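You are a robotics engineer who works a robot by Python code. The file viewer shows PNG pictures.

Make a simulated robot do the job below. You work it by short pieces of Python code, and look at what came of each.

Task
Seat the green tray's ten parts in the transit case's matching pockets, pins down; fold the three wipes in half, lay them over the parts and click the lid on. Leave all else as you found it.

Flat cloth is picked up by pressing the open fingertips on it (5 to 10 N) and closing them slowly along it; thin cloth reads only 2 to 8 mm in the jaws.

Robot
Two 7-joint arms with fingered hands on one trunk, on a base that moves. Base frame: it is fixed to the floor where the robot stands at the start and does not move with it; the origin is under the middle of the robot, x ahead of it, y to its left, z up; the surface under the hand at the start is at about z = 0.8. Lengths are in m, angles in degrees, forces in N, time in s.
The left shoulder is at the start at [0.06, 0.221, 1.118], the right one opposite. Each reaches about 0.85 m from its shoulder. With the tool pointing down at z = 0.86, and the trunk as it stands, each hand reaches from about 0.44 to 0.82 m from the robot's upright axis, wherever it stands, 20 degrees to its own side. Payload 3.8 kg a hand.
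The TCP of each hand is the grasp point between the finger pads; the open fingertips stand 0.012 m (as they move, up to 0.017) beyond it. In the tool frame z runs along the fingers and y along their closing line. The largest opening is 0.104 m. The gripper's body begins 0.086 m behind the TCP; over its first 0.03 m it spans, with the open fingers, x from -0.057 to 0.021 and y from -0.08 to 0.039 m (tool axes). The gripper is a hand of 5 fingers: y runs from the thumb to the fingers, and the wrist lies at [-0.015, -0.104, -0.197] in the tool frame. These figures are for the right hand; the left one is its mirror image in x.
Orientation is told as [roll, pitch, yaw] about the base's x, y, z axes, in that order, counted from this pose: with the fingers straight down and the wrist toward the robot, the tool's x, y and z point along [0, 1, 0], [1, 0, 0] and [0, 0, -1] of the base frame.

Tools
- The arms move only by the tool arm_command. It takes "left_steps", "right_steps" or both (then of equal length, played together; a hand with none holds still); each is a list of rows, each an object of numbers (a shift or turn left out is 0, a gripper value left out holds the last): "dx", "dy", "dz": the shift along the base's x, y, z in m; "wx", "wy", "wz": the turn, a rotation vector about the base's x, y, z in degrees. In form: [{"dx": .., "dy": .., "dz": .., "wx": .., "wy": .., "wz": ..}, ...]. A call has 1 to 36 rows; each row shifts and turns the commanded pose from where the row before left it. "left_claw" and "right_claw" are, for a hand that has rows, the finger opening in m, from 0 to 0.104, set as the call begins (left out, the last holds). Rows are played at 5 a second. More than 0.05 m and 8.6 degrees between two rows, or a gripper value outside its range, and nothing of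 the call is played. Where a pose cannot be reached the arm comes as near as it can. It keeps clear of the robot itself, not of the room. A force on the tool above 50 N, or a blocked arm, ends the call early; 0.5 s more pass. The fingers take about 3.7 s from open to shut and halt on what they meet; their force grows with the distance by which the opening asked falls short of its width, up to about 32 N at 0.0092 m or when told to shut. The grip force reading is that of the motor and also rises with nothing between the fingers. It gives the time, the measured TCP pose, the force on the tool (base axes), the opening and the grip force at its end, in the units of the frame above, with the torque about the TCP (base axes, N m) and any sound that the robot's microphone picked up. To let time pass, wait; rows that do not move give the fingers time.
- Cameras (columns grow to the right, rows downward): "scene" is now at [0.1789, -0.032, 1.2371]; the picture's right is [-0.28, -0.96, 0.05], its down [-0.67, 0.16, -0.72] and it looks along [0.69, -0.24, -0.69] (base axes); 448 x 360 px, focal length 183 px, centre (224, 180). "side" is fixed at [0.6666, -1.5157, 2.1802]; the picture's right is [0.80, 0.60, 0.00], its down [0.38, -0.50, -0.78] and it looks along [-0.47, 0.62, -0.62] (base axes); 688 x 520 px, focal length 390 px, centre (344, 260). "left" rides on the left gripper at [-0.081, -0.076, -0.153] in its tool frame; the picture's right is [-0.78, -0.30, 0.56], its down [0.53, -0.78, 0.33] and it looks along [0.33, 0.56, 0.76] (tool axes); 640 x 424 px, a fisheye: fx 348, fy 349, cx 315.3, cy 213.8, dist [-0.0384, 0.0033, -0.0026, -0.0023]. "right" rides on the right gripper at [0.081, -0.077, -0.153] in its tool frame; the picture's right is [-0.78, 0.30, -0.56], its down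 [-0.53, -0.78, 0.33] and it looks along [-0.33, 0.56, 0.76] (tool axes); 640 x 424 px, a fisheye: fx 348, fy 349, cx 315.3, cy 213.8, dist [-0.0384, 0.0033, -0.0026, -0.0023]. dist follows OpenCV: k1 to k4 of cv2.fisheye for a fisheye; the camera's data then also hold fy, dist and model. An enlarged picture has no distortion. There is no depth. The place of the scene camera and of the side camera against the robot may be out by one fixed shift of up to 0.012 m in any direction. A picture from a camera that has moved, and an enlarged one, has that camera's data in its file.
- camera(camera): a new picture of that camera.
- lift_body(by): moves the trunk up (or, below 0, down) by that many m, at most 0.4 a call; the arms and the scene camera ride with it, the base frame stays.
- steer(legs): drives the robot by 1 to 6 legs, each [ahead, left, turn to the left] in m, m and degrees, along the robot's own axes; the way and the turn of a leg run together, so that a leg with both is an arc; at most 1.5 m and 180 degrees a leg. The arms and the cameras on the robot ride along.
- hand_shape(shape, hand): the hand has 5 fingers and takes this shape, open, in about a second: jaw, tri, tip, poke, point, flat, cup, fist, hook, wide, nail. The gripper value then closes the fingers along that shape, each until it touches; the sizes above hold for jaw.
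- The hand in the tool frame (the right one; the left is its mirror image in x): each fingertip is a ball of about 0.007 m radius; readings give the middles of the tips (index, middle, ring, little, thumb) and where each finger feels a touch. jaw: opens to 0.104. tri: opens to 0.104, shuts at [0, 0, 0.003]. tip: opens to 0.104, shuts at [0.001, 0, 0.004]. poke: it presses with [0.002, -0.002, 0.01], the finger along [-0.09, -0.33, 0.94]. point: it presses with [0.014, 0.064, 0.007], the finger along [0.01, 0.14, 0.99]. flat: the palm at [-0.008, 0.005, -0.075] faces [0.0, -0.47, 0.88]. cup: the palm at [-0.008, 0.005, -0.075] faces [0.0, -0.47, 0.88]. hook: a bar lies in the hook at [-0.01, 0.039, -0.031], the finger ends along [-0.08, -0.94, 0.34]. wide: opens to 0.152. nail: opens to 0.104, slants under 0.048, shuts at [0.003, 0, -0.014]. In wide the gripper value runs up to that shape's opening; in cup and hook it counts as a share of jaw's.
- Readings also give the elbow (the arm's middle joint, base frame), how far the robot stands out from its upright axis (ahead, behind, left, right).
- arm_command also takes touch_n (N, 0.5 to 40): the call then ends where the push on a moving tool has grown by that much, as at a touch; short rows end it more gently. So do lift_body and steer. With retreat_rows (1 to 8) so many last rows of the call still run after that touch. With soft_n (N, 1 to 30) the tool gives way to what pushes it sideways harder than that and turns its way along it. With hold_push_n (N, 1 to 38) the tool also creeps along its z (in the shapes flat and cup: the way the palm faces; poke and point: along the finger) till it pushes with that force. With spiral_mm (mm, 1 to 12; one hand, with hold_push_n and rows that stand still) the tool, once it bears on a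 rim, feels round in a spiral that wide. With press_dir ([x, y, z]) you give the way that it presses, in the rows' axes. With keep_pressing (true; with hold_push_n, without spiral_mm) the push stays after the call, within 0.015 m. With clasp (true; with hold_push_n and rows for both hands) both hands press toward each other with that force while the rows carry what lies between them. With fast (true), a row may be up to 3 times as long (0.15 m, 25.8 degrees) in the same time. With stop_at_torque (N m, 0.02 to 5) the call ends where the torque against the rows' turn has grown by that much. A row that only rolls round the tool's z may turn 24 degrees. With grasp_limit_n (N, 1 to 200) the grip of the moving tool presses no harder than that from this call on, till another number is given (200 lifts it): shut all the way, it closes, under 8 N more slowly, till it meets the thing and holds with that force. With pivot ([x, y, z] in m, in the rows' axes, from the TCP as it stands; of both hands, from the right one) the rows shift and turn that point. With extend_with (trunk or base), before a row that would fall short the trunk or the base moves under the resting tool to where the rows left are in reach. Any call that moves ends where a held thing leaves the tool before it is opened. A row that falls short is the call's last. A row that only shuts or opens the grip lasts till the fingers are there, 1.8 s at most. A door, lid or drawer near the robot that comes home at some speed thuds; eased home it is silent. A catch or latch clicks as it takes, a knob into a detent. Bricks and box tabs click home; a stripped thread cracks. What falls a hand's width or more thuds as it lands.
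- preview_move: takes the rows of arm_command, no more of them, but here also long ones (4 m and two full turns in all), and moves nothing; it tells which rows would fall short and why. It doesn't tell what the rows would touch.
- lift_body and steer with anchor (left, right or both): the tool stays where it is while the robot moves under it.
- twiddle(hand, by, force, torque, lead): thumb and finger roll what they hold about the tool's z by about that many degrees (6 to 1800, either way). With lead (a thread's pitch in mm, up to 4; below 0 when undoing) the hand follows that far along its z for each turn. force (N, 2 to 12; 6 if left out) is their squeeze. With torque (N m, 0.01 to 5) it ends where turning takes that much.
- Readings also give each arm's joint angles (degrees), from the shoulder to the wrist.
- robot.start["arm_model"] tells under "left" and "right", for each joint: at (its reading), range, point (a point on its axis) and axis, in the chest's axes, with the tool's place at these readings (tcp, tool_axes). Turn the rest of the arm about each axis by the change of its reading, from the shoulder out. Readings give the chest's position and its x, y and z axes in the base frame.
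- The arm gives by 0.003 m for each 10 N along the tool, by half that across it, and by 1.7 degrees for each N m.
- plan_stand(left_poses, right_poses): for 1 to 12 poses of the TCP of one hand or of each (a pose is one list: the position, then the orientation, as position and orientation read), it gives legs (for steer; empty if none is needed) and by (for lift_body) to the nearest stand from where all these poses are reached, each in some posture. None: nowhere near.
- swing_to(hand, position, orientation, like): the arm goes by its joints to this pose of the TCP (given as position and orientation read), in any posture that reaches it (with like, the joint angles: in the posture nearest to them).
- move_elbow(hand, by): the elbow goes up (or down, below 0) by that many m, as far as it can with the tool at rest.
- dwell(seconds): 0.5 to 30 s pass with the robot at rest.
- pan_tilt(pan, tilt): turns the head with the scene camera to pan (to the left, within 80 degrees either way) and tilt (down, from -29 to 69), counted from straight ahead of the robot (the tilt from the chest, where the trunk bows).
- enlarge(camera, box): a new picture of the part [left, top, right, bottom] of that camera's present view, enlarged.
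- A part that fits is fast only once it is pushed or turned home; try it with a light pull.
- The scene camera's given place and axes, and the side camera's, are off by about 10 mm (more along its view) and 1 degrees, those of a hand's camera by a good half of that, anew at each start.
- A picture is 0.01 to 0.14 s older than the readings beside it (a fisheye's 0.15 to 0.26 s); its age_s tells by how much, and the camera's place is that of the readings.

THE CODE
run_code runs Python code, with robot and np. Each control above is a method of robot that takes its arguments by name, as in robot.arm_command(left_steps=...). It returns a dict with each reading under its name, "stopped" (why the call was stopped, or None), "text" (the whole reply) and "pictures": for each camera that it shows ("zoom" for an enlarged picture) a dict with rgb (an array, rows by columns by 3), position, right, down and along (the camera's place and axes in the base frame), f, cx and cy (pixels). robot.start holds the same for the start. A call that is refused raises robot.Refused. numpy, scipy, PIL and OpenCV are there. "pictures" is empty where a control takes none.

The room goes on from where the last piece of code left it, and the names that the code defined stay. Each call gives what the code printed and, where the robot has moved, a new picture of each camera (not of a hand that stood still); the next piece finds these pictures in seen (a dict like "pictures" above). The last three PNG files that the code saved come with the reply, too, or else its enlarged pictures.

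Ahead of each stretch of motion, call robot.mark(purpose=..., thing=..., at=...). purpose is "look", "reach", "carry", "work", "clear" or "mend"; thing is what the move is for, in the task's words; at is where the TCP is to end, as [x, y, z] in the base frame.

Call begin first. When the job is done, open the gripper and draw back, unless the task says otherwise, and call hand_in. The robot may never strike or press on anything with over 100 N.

Request:
begin()

```text
The code runs in /workdir/runs/start0.
time: 0.0
left_position: [0.5442, -0.0915, 1.0422]
left_orientation: [0.2, -0.2, -0.4]
left_wrist_force: [0.0, 0.0, 0.0]
left_ft_torque: [0.0, 0.0, 0.0]
left_finger_gap: 0.1036
left_grip_force: 0.0
left_shape: jaw
left_fingertips: [[-0.0055, 0.0577, 0.003], [0.0109, 0.0582, 0.0041], [0.0279, 0.0602, 0.0], [0.0434, 0.057, -0.019], [0.0003, -0.0586, 0.0022]]
left_joint angles: [78.5, -8.4, -44.7, 85.3, 17.5, -112.6, 49.5]
left_elbow: [0.3329, 0.158, 1.0332]
right_position: [0.3278, -0.499, 0.9326]
right_orientation: [-0.3, -0.1, 0.2]
right_wrist_force: [0.0, 0.0, 0.0]
right_ft_torque: [0.0, 0.0, 0.0]
right_finger_gap: 0.1036
right_grip_force: 0.0
right_shape: jaw
right_fingertips: [[0.0059, 0.0571, 0.0034], [-0.0105, 0.0589, 0.0043], [-0.0283, 0.0594, 0.0002], [-0.0431, 0.0568, -0.019], [0.0006, -0.0587, 0.0015]]
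right_joint angles: [30.4, 146.8, -59.7, 126.2, -3.2, 16.9, 117.7]
right_elbow: [-0.0061, -0.403, 1.3388]
trunk travel left (down, up): [-0.199, 0.258]
robot x, y, heading: [0.0025, -0.0, 0.2]
stands out: [0.62, 0.32, 0.29, 0.56]
chest position: [0.0204, -0.0003, 1.1249]
chest axes: [[0.9848, 0.0, -0.1737], [0.0, 1.0, 0.0001], [0.1737, -0.0001, 0.9848]]
head pan, tilt: [-16.7, 34.0]
at 0 s; pictures: scene, right, left, side
```

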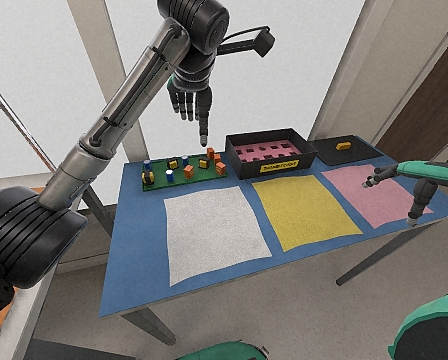

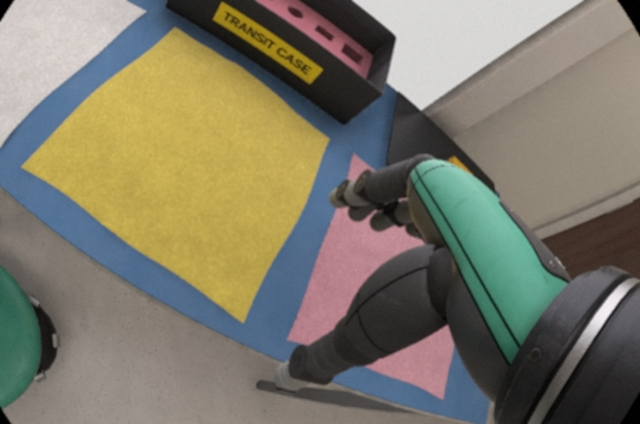

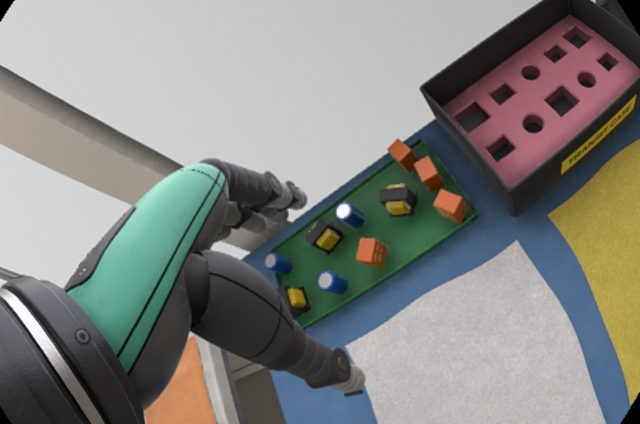

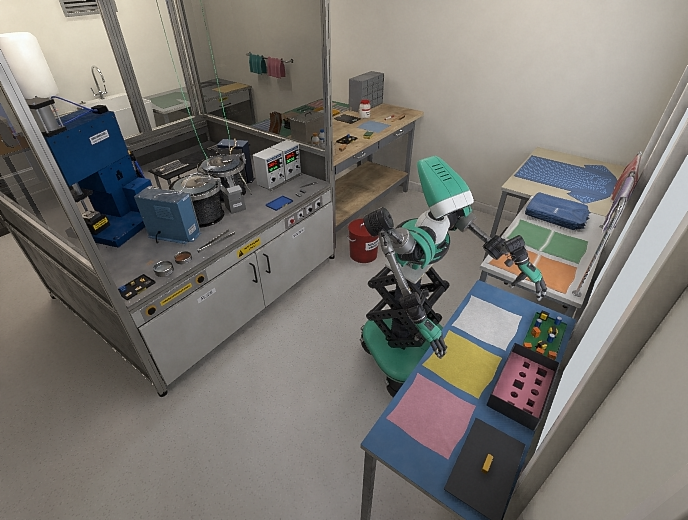

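```python
import numpy as np, cv2, json
from PIL import Image
s=robot.start
print(s.keys())
for k,v in s['pictures'].items():
    print(k,{a:(b if a!='rgb' else b.shape) for a,b in v.items()})
print(s['arm_model'])
def save(p,name,scale=1):
    im=Image.fromarray(p['rgb'])
    if scale!=1: im=im.resize((int(im.width*scale),int(im.height*scale)),Image.LANCZOS)
    im.save(name)
r=robot.enlarge(camera='left',box=[250,120,490,340]); Z1=r['pictures']['zoom']; print({a:(b if a!='rgb' else b.shape) for a,b in Z1.items()})
r=robot.enlarge(camera='left',box=[410,0,640,220]); Z2=r['pictures']['zoom']
r=robot.enlarge(camera='scene',box=[130,120,330,200]); Z3=r['pictures']['zoom']
```

```text
dict_keys(['stopped', 'text', 'time', 'left_position', 'left_orientation', 'left_wrist_force', 'left_ft_torque', 'left_finger_gap', 'left_grip_force', 'left_shape', 'left_fingertips', 'left_joint angles', 'left_elbow', 'right_position', 'right_orientation', 'right_wrist_force', 'right_ft_torque', 'right_finger_gap', 'right_grip_force', 'right_shape', 'right_fingertips', 'right_joint angles', 'right_elbow', 'trunk travel left (down, up)', 'robot x, y, heading', 'stands out', 'chest position', 'chest axes', 'head pan, tilt', 'pictures', 'arm_model'])
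scene {'position': array([ 0.1789, -0.032 ,  1.2371]), 'right': array([-0.2822, -0.9581,  0.0496]), 'down': array([-0.6716,  0.1603, -0.7233]), 'along': array([ 0.6851, -0.2374, -0.6887]), 'f': 183.0, 'cx': 224.0, 'cy': 180.0, 'age_s': 0.118, 'rgb': (360, 448, 3)}
right {'position': array([ 0.2497, -0.4176,  1.085 ]), 'right': array([ 0.2964, -0.7727,  0.5614]), 'down': array([-0.7744, -0.5384, -0.3322]), 'along': array([ 0.5589, -0.3363, -0.7579]), 'f': 348.0, 'cx': 315.3, 'cy': 213.8, 'fy': 349.0, 'dist': array([-0.0384,  0.0033, -0.0026, -0.0023]), 'model': 'fisheye', 'age_s': 0.203, 'rgb': (424, 640, 3)}
left {'position': array([ 0.4667, -0.1736,  1.1956]), 'right': array([-0.2989, -0.772 , -0.561 ]), 'down': array([-0.7714,  0.5416, -0.3342]), 'along': array([ 0.5618,  0.3329, -0.7573]), 'f': 348.0, 'cx': 315.3, 'cy': 213.8, 'fy': 349.0, 'dist': array([-0.0384,  0.0033, -0.0026, -0.0023]), 'model': 'fisheye', 'age_s': 0.179, 'rgb': (424, 640, 3)}
side {'position': array([ 0.6666, -1.5157,  2.1802]), 'right': array([0.7974, 0.6034, 0.    ]), 'down': array([ 0.3767, -0.4978, -0.7812]), 'along': array([-0.4714,  0.6229, -0.6243]), 'f': 390.4, 'cx': 344.0, 'cy': 260.0, 'age_s': 0.121, 'rgb': (520, 688, 3)}
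{'left': {'at': [78.51, -8.4, -44.71, 85.31, 17.52, -112.64, 49.54], 'range': [[-66.0, 170.0], [-23.0, 147.0], [-147.0, 147.0], [2.0, 144.0], [-164.0, 164.0], [-115.0, 115.0], [-172.0, 172.0]], 'point': [[0.0397, 0.1522, 0.0002], [0.0397, 0.2213, 0.0002], [0.1247, 0.2085, -0.0171], [0.324, 0.158, -0.0361], [0.3651, 0.0813, 0.0297], [0.3918, -0.076, 0.1855], [0.4322, -0.0761, 0.1481]], 'axis': [[0.0, -1.0, 0.0001], [0.199, 0.0001, 0.98], [-0.9695, 0.1461, 0.1969], [-0.2417, -0.7031, -0.6687], [-0.1198, 0.7055, -0.6985], [-0.5203, -0.6438, -0.561], [-0.7342, 0.0018, 0.6789]], 'slides': [False, False, False, False, False, False, False], 'tcp': [0.5296, -0.0912, 0.0099], 'tool_axes': [[0.0059, 1.0, 0.0037], [0.984, -0.0065, 0.1778], [0.1778, 0.0026, -0.9841]]}, 'right': {'at': [30.36, 146.76, -59.75, 126.23, -3.23, 16.89, 117.66], 'range': [[-66.0, 170.0], [-23.0, 147.0], [-147.0, 147.0], [2.0, 144.0], [-164.0, 164.0], [-115.0, 115.0], [-172.0, 172.0]], 'point': [[0.0397, -0.1519, 0.0002], [0.0397, -0.2209, 0.0003], [0.0027, -0.269, 0.0635], [-0.0639, -0.4024, 0.2065], [0.0211, -0.4552, 0.1632], [0.1982, -0.513, 0.0404], [0.2385, -0.5131, 0.003]], 'axis': [[0.0, -1.0, 0.0001], [-0.8628, 0.0, -0.5056], [-0.4229, -0.548, 0.7217], [0.6056, 0.4215, 0.675], [0.7937, -0.259, -0.5505], [0.6015, 0.4697, 0.6462], [0.7329, -0.0026, -0.6803]], 'slides': [False, False, False, False, False, False, False], 'tcp': [0.3356, -0.4988, -0.1354], 'tool_axes': [[-0.0023, 1.0, -0.0063], [0.9844, 0.0034, 0.1759], [0.1759, -0.0058, -0.9844]]}}
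{'position': array([ 0.4667, -0.1736,  1.1956]), 'right': array([-0.2989, -0.772 , -0.561 ]), 'down': array([-0.7714,  0.5416, -0.3342]), 'along': array([ 0.5618,  0.3329, -0.7573]), 'f': 810.7, 'cx': 162.1, 'cy': 272.2, 'age_s': 0.179, 'rgb': (640, 640, 3)}
at 0 s; pictures: 002_zoom.png, 003_zoom.png, 004_zoom.png
```

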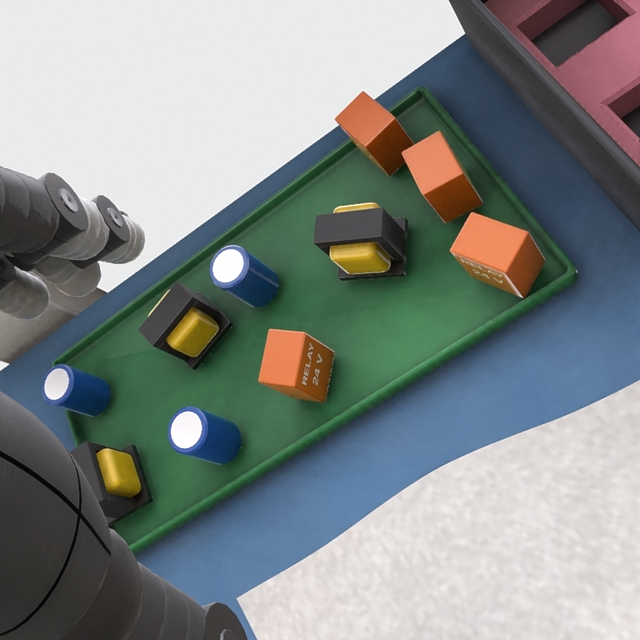

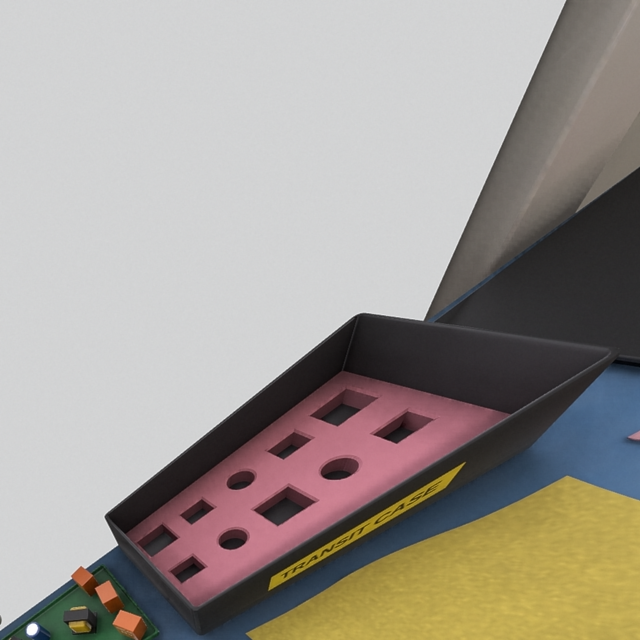

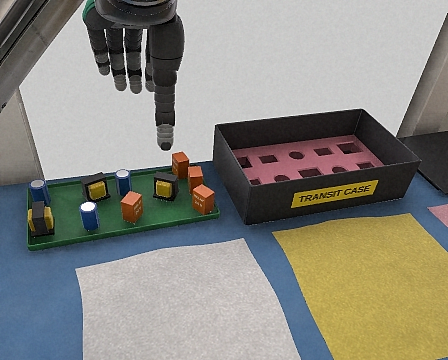

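```python
from scipy.spatial.transform import Rotation as Rot
from scipy.optimize import least_squares
def camR(p): return np.array([p['right'],p['down'],p['along']],float)
def proj(p,X):
    X=np.asarray(X,float); c=(X-np.array(p['position']))@camR(p).T
    if p.get('model')=='fisheye':
        r=np.hypot(c[...,0],c[...,1]); th=np.arctan2(r,c[...,2]); k=p['dist']
        td=th*(1+k[0]*th**2+k[1]*th**4+k[2]*th**6+k[3]*th**8)
        s=td/np.maximum(r,1e-9)
        return np.stack([p['f']*c[...,0]*s+p['cx'],p['fy']*c[...,1]*s+p['cy']],-1)
    return np.stack([p['f']*c[...,0]/c[...,2]+p['cx'],p.get('fy',p['f'])*c[...,1]/c[...,2]+p['cy']],-1)
def ray(p,uv):
    u,v=uv
    x=(u-p['cx'])/p['f']; y=(v-p['cy'])/p.get('fy',p['f'])
    if p.get('model')=='fisheye':
        td=np.hypot(x,y); th=td; k=p['dist']
        for i in range(20): th=td/(1+k[0]*th**2+k[1]*th**4+k[2]*th**6+k[3]*th**8)
        d=np.array([x/max(td,1e-9)*np.sin(th),y/max(td,1e-9)*np.sin(th),np.cos(th)])
    else: d=np.array([x,y,1.]); d/=np.linalg.norm(d)
    return d@camR(p)
def onz(p,uv,z):
    d=ray(p,uv); o=np.array(p['position']); return o+d*(z-o[2])/d[2]
def tri(*obs):
    A=np.zeros((3,3)); b=np.zeros(3)
    for p,uv in obs:
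        d=ray(p,uv); d/=np.linalg.norm(d); M=np.eye(3)-np.outer(d,d); A+=M; b+=M@np.array(p['position'])
    X=np.linalg.solve(A,b)
    res=[np.linalg.norm(np.cross(ray(p,uv),X-np.array(p['position']))) for p,uv in obs]
    return X,np.round(res,4)
def ortho(p,z,x0,x1,y0,y1,res=0.001,grid=0.02,name=None):
    # picture: up = +x, right = -y
    xs=np.arange(x1,x0,-res); ys=np.arange(y1,y0,-res)
    X,Y=np.meshgrid(xs,ys,indexing='ij')
    uv=proj(p,np.stack([X,Y,np.full_like(X,z)],-1)).astype(np.float32)
    im=cv2.remap(p['rgb'],uv[...,0],uv[...,1],cv2.INTER_CUBIC)
    if grid:
        im=im.copy()
        for x in np.arange(np.ceil(x0/grid)*grid,x1,grid):
            r=int(round((x1-x)/res)); cv2.line(im,(0,r),(8,r),(255,0,0),1); cv2.putText(im,'%.2f'%x,(10,r+4),0,0.35,(255,0,0),1)
        for y in np.arange(np.ceil(y0/grid)*grid,y1,grid):
            c=int(round((y1-y)/res)); cv2.line(im,(c,0),(c,8),(255,0,0),1); cv2.putText(im,'%.2f'%y,(c-14,20),0,0.35,(255,0,0),1)
    if name: Image.fromarray(im).save(name)
    return im
def zoom(cam,box):
    return robot.enlarge(camera=cam,box=[int(round(b)) for b in box])['pictures']['zoom']
P0=robot.start['pictures']
ortho(P0['scene'],0.8,0.1,0.9,-0.9,0.35,0.001,0.1,'o1.png')
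ortho(P0['side'],0.8,0.1,0.9,-0.9,0.35,0.001,0.1,'o2.png')
ortho(P0['left'],0.8,0.1,0.9,-0.9,0.35,0.001,0.1,'o3.png')
```

```text
at 0 s; pictures: o1.png, o2.png, o3.png
```

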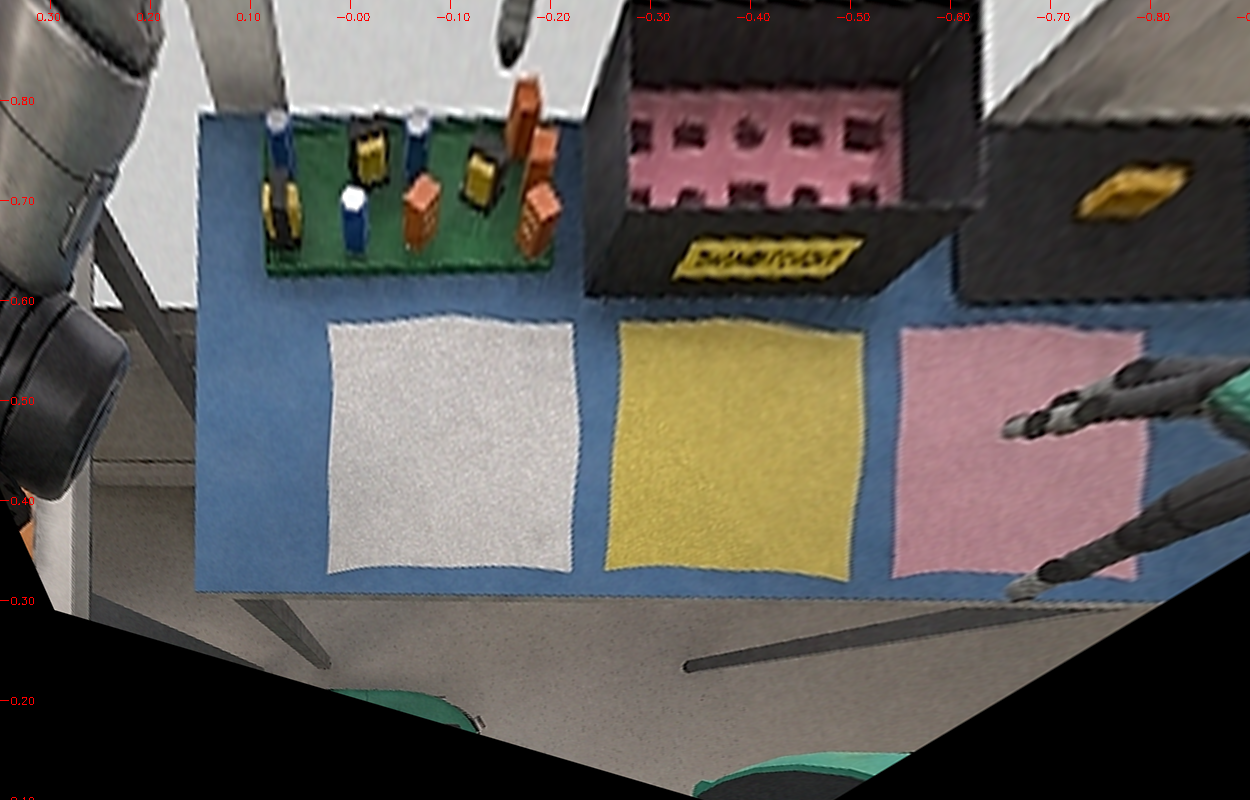

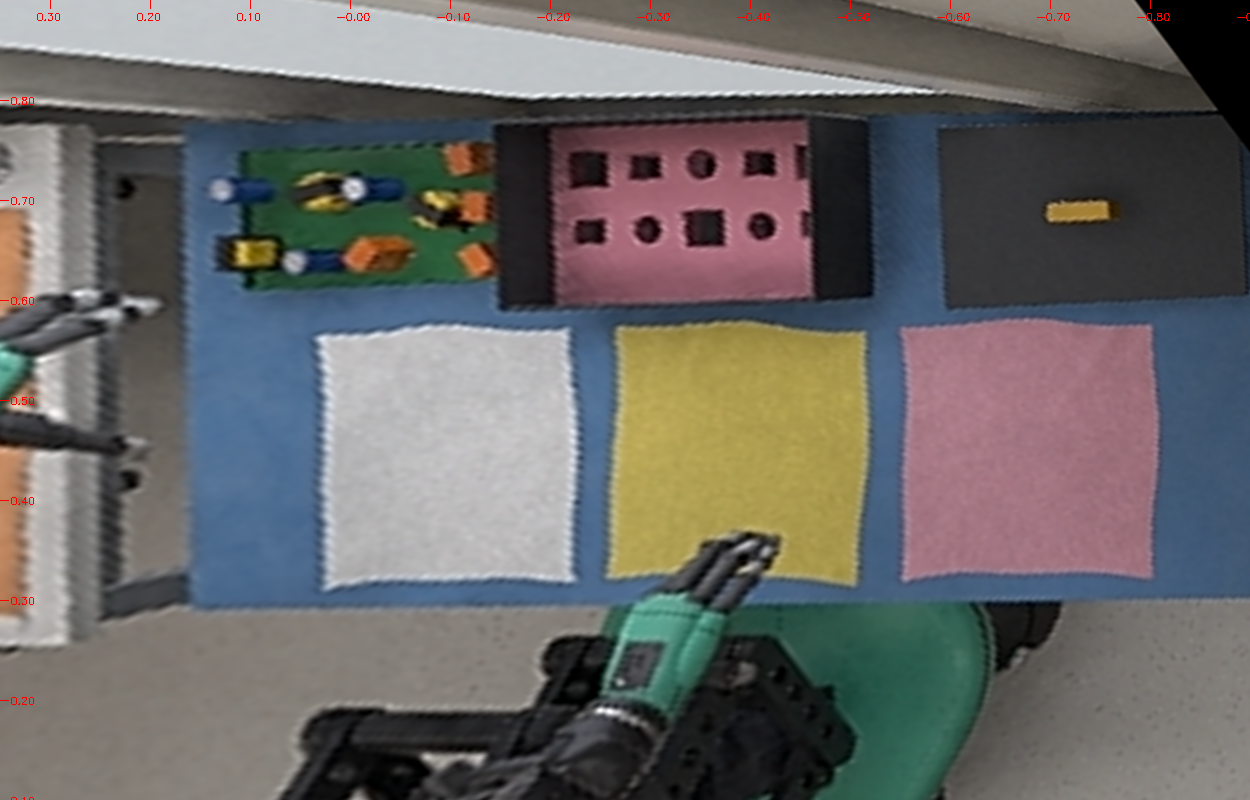

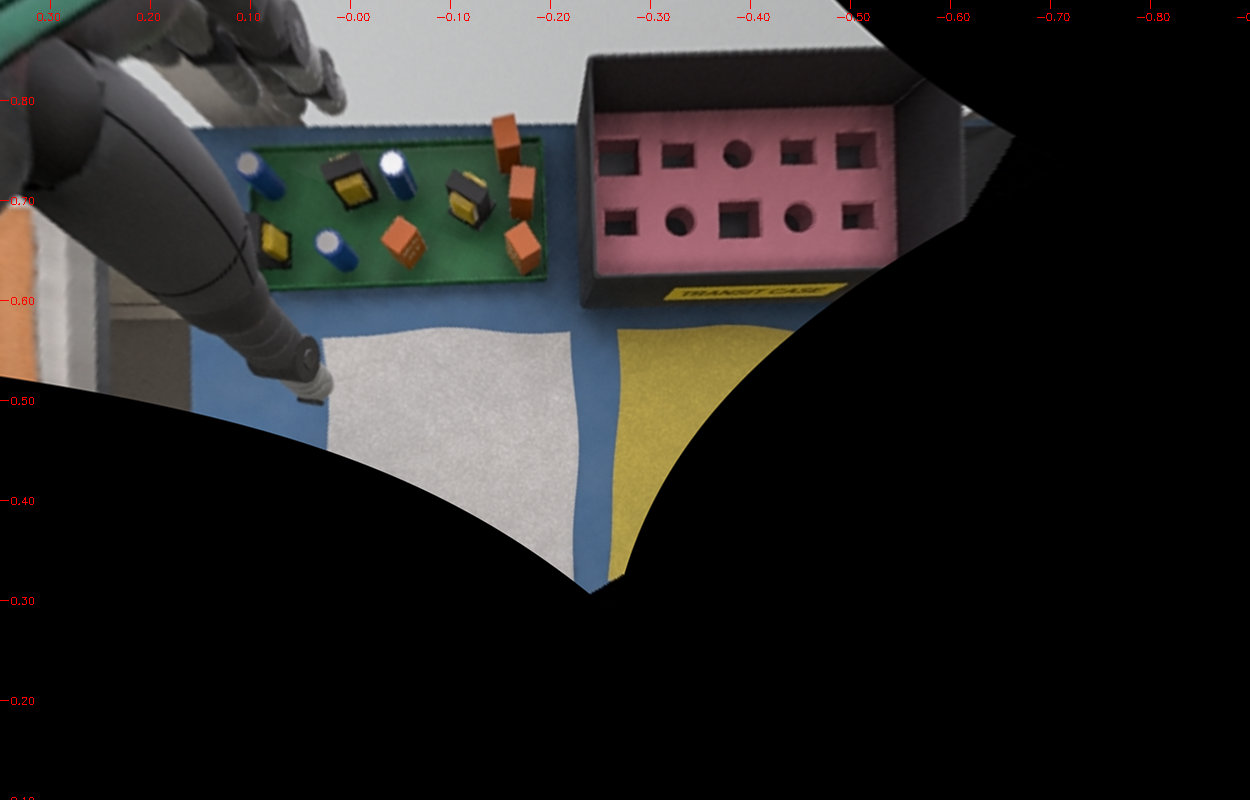

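```python
ZL_case=zoom('left',[440,10,640,200])
ZS_case=zoom('side',[480,335,570,425])
ZS_tray=zoom('side',[510,295,580,365])
for p in (ZL_case,ZS_case,ZS_tray): print(p['rgb'].shape,p['f'],p['cx'],p['cy'])
```

```text
(640, 640, 3) 304.3 -12.8 652.5
(520, 688, 3) 2255.6 -701.8 -433.3
(520, 688, 3) 2900.1 -1149.1 -260.0
at 0 s; pictures: 005_zoom.png, 006_zoom.png, 007_zoom.png
```

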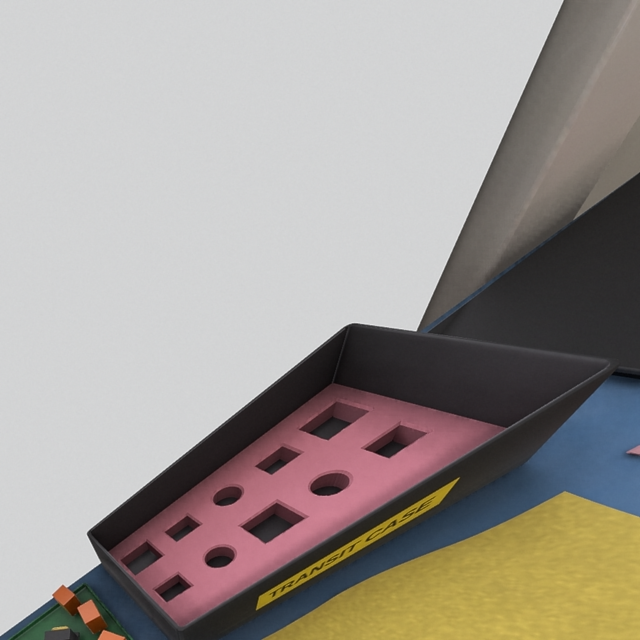

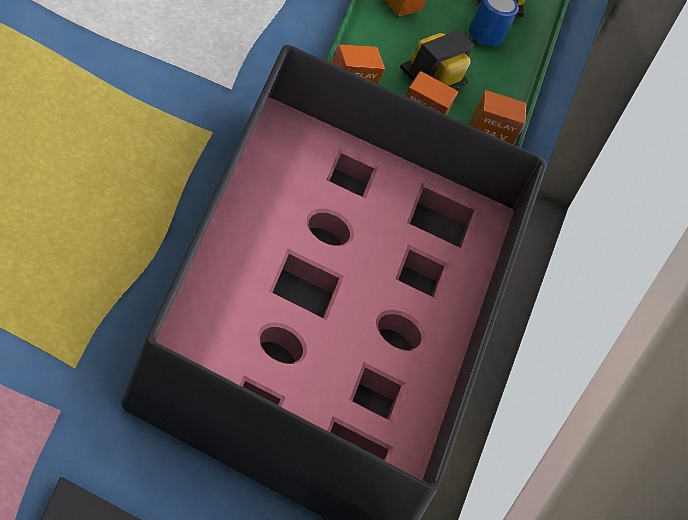

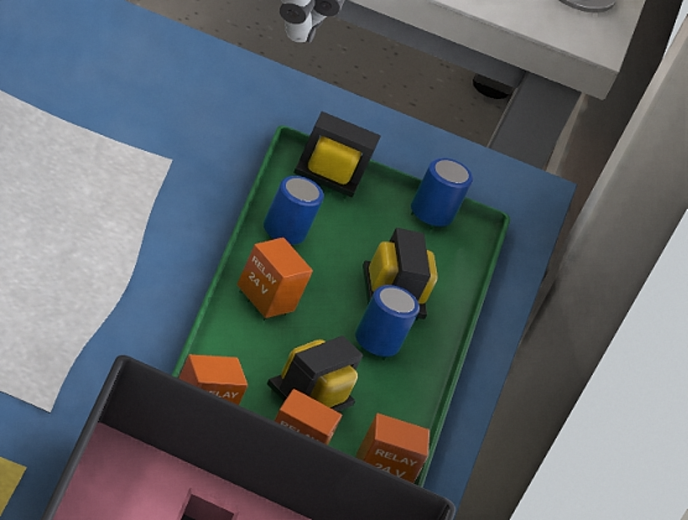

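```python
ZA=zoom('left',[375,130,475,230])
ZB=zoom('left',[255,195,395,325])
ZC=zoom('scene',[135,140,235,195])
for p in (ZA,ZB,ZC): print(p['rgb'].shape,p['f'],p['cx'],p['cy'])
```

```text
(640, 640, 3) 1897.3 -329.9 525.8
(640, 640, 3) 1504.7 274.1 106.7
(360, 448, 3) 819.8 398.7 236.0
at 0 s; pictures: 008_zoom.png, 009_zoom.png, 010_zoom.png
```

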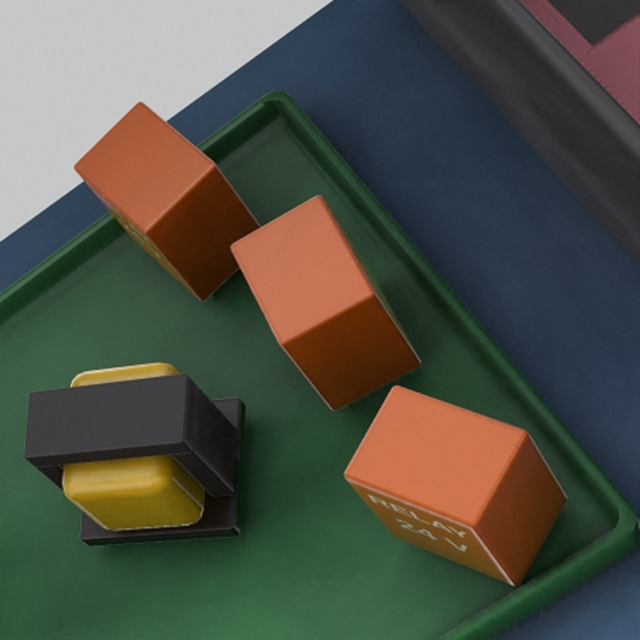

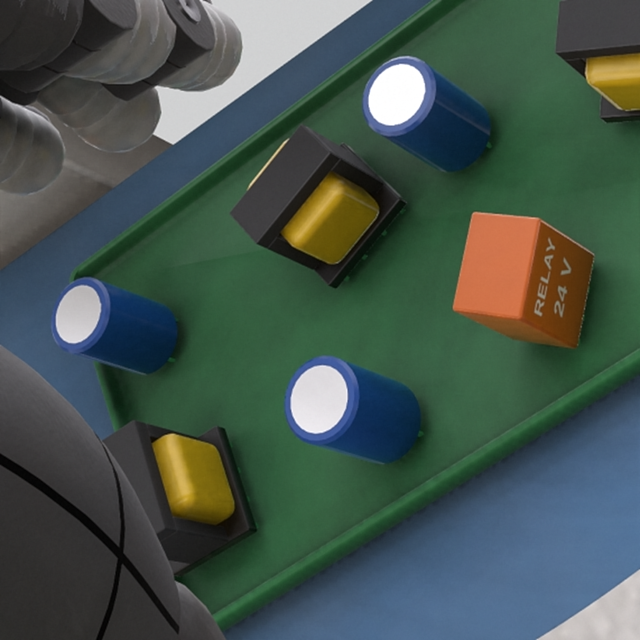

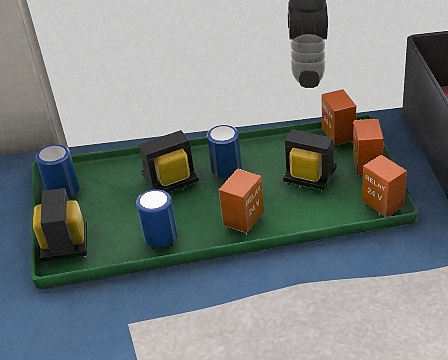

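```python
import time
def cur(cam): return robot.camera(camera=cam)['pictures'][cam]
def zoom_at(cam,X,half=40,p=None):
    p=p or cur(cam); u,v=proj(p,X); H,W=p['rgb'].shape[:2]
    u=np.clip(u,half,W-half); v=np.clip(v,half,H-half)
    return zoom(cam,[u-half,v-half,u+half,v+half])
def tiles(cam,pts,size=90,p=None):
    p=p or cur(cam); uv=proj(p,np.array(pts)); H,W=p['rgb'].shape[:2]
    u0,v0=np.clip(uv.min(0)-4,0,[W,H]); u1,v1=np.clip(uv.max(0)+4,0,[W,H])
    nu=int(np.ceil((u1-u0)/(size*0.9))); nv=int(np.ceil((v1-v0)/(size*0.9)))
    out=[]
    for i in range(nu):
        for j in range(nv):
            uc=u0+(i+.5)*(u1-u0)/nu; vc=v0+(j+.5)*(v1-v0)/nv
            uc=np.clip(uc,size/2,W-size/2); vc=np.clip(vc,size/2,H-size/2)
            try: out.append(zoom(cam,[uc-size/2,vc-size/2,uc+size/2,vc+size/2]))
            except Exception as e: print('zoom fail',e)
    return out
def mosaic(ps,z,x0,x1,y0,y1,res=0.00025,grid=0.02,name=None,gain=1.0):
    xs=np.arange(x1,x0,-res); ys=np.arange(y1,y0,-res)
    X,Y=np.meshgrid(xs,ys,indexing='ij'); G=np.stack([X,Y,np.full_like(X,z)],-1)
    out=np.zeros(X.shape+(3,),np.uint8); best=np.zeros(X.shape)
    for p in ps:
        uv=proj(p,G).astype(np.float32); H,W=p['rgb'].shape[:2]
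        m=np.minimum(np.minimum(uv[...,0],W-1-uv[...,0]),np.minimum(uv[...,1],H-1-uv[...,1]))
        m[((G-np.array(p['position']))@np.array(p['along']))<0.01]=-1
        im=cv2.remap(p['rgb'],uv[...,0]-0.5,uv[...,1]-0.5,cv2.INTER_CUBIC)
        k=m>best; out[k]=im[k]; best[k]=m[k]
    if gain!=1: out=(255*(out/255.)**(1/gain)).astype(np.uint8)
    raw=out.copy()
    if grid:
        for x in np.arange(np.ceil(x0/grid)*grid,x1,grid):
            r=int(round((x1-x)/res)); cv2.line(out,(0,r),(8,r),(0,255,255),1); cv2.putText(out,'%.2f'%x,(10,r+4),0,0.4,(0,255,255),1)
        for y in np.arange(np.ceil(y0/grid)*grid,y1,grid):
            c=int(round((y1-y)/res)); cv2.line(out,(c,0),(c,8),(0,255,255),1); cv2.putText(out,'%.2f'%y,(c-18,22),0,0.4,(0,255,255),1)
    if name: Image.fromarray(out).save(name)
    return raw
def boxpts(x0,x1,y0,y1,z0,z1): return [[x,y,z] for x in (x0,x1) for y in (y0,y1) for z in (z0,z1)]
t=time.time()
TL_case=tiles('left',boxpts(0.59,0.78,-0.53,-0.23,0.8,0.88),70,P0['left'])
TS_case=tiles('side',boxpts(0.59,0.78,-0.53,-0.23,0.8,0.88),80,P0['side'])
print(len(TL_case),len(TS_case),time.time()-t)
mosaic(TL_case,0.82,0.58,0.82,-0.56,-0.21,0.0003,name='m1.png')
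mosaic(TS_case,0.82,0.58,0.82,-0.56,-0.21,0.0003,name='m2.png');
```

```text
16 4 20.189545392990112
at 0 s; pictures: m1.png, m2.png
```

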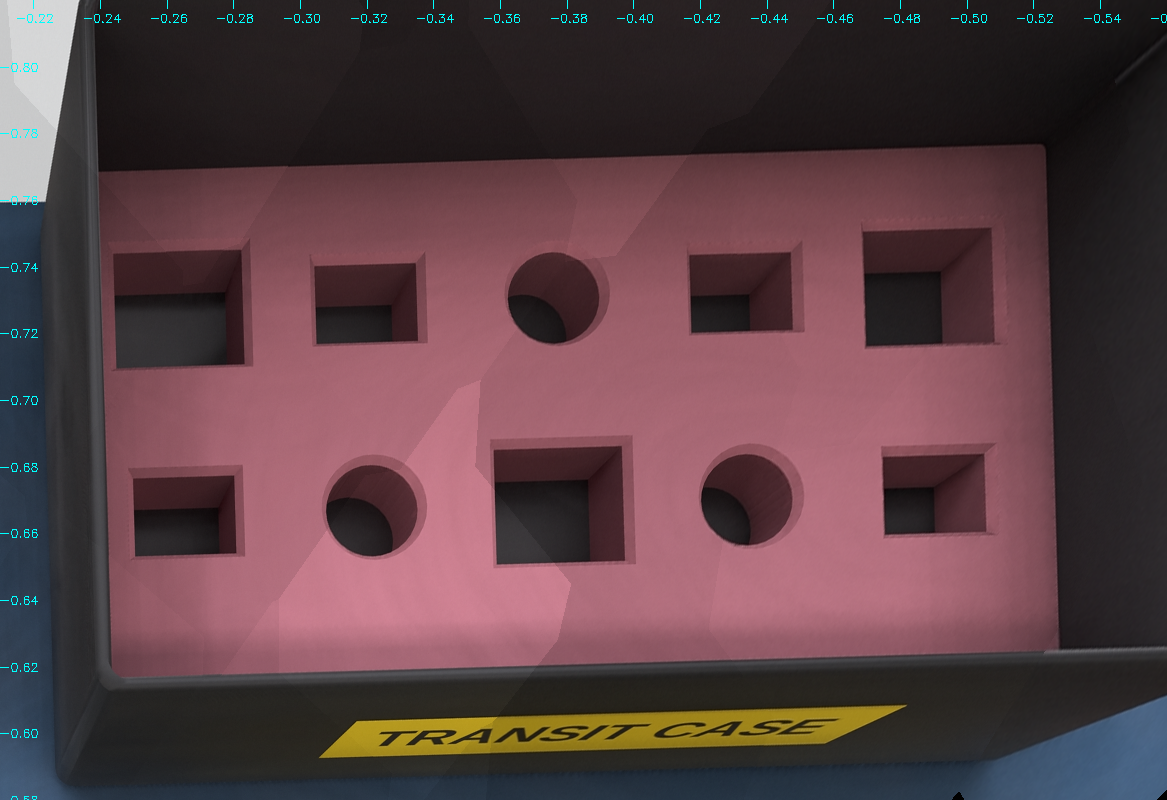

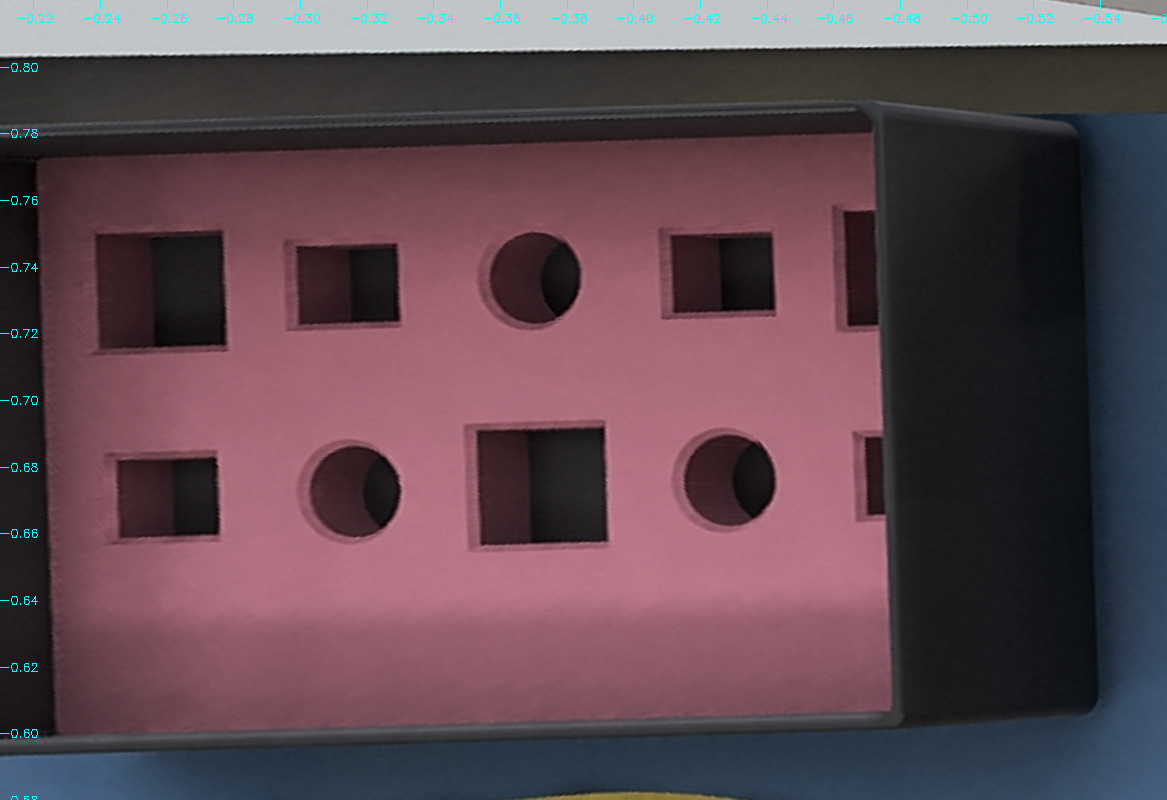

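```python
t=time.time()
TL_tray=tiles('left',boxpts(0.60,0.78,-0.21,0.11,0.8,0.85),100,P0['left'])
TS_tray=tiles('side',boxpts(0.60,0.78,-0.21,0.11,0.8,0.85),80,P0['side'])
TC_tray=tiles('scene',boxpts(0.60,0.78,-0.21,0.11,0.8,0.85),60,P0['scene'])
print(len(TL_tray),len(TS_tray),len(TC_tray),time.time()-t)
mosaic(TL_tray,0.84,0.54,0.80,-0.24,0.13,0.0003,name='m1.png')
mosaic(TS_tray,0.84,0.54,0.80,-0.24,0.13,0.0003,name='m2.png')
mosaic(TC_tray,0.84,0.54,0.80,-0.24,0.13,0.0003,name='m3.png');
```

```text
9 4 6 17.894010305404663
at 0 s; pictures: m1.png, m2.png, m3.png
```

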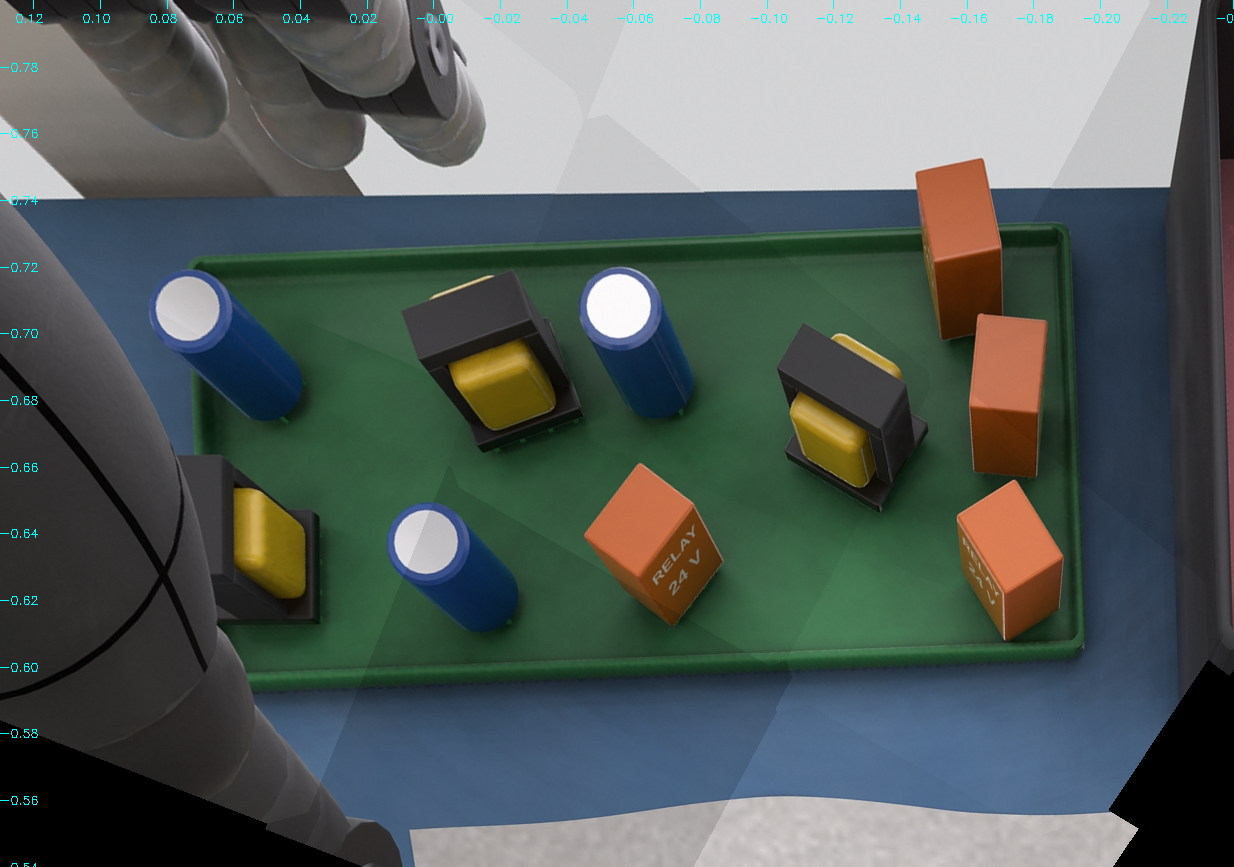

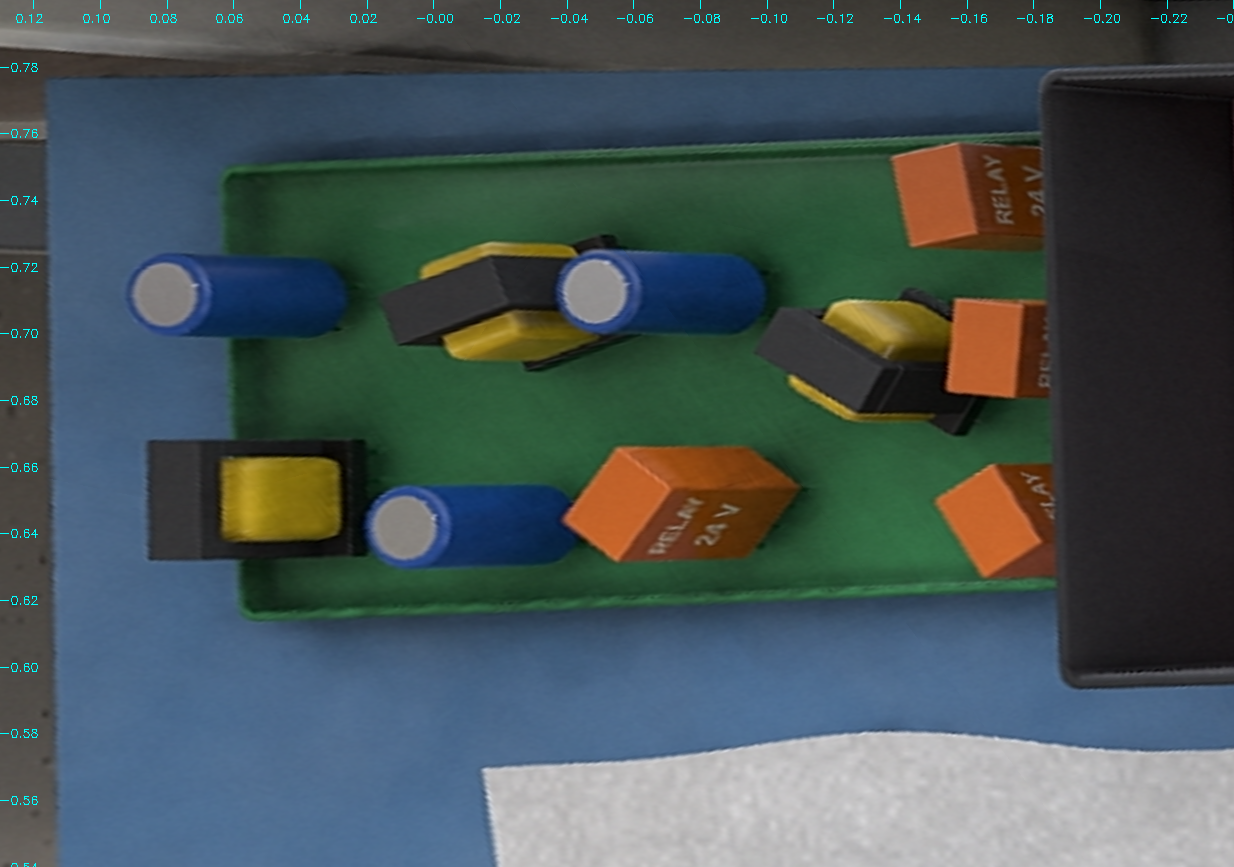

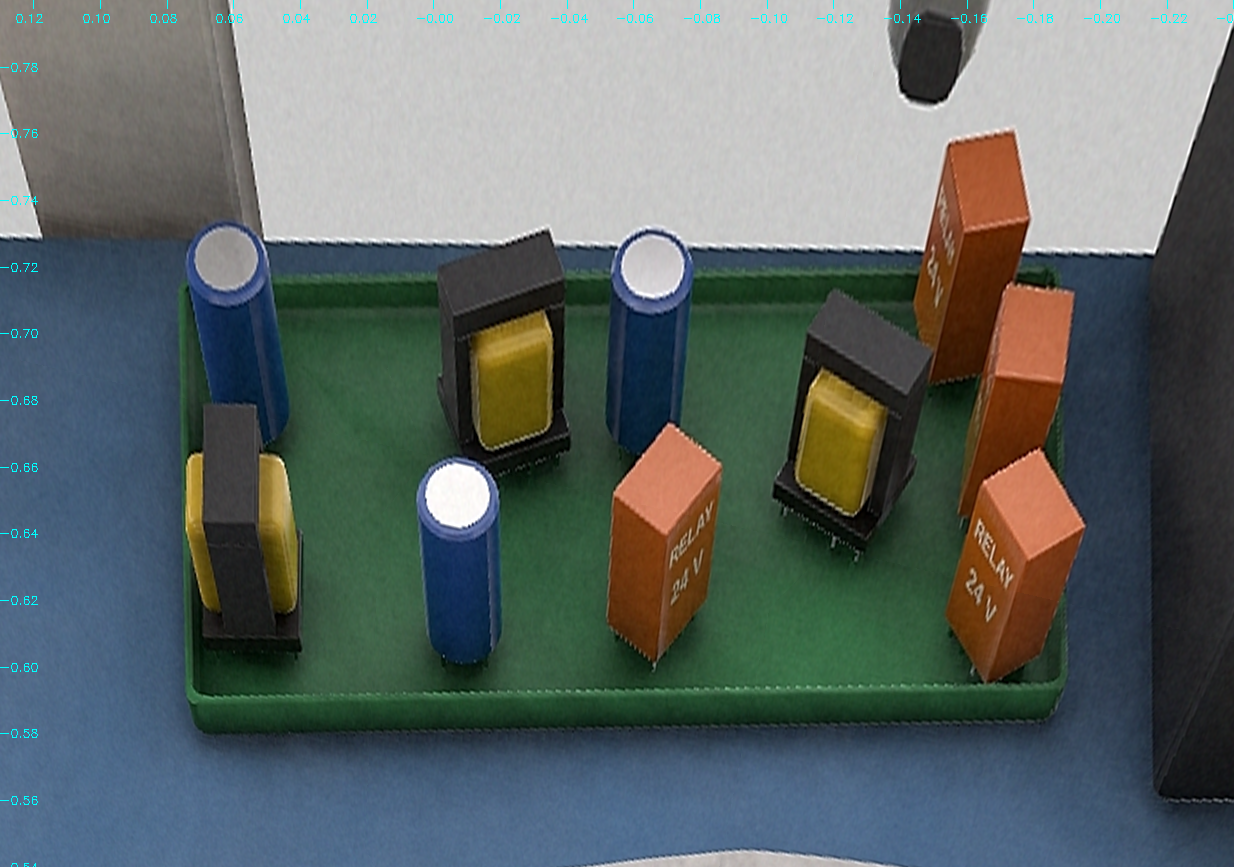

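```python
t=time.time()
TS_tab=tiles('side',boxpts(0.29,0.79,-0.93,0.17,0.8,0.8),110,P0['side'])
TC_tab=tiles('scene',boxpts(0.29,0.79,-0.93,0.17,0.8,0.8),100,P0['scene'])
TR_tab=tiles('right',boxpts(0.30,0.70,-0.8,-0.15,0.8,0.8),180,P0['right'])
print(len(TS_tab),len(TC_tab),len(TR_tab),time.time()-t)
mosaic(TS_tab,0.80,0.27,0.87,-0.95,0.2,0.0007,0.1,name='m1.png')
mosaic(TC_tab,0.80,0.27,0.87,-0.95,0.2,0.0007,0.1,name='m2.png')
mosaic(TR_tab,0.80,0.27,0.87,-0.95,0.2,0.0007,0.1,name='m3.png');
```

```text
9 15 9 27.513850212097168
at 0 s; pictures: m1.png, m2.png, m3.png
```

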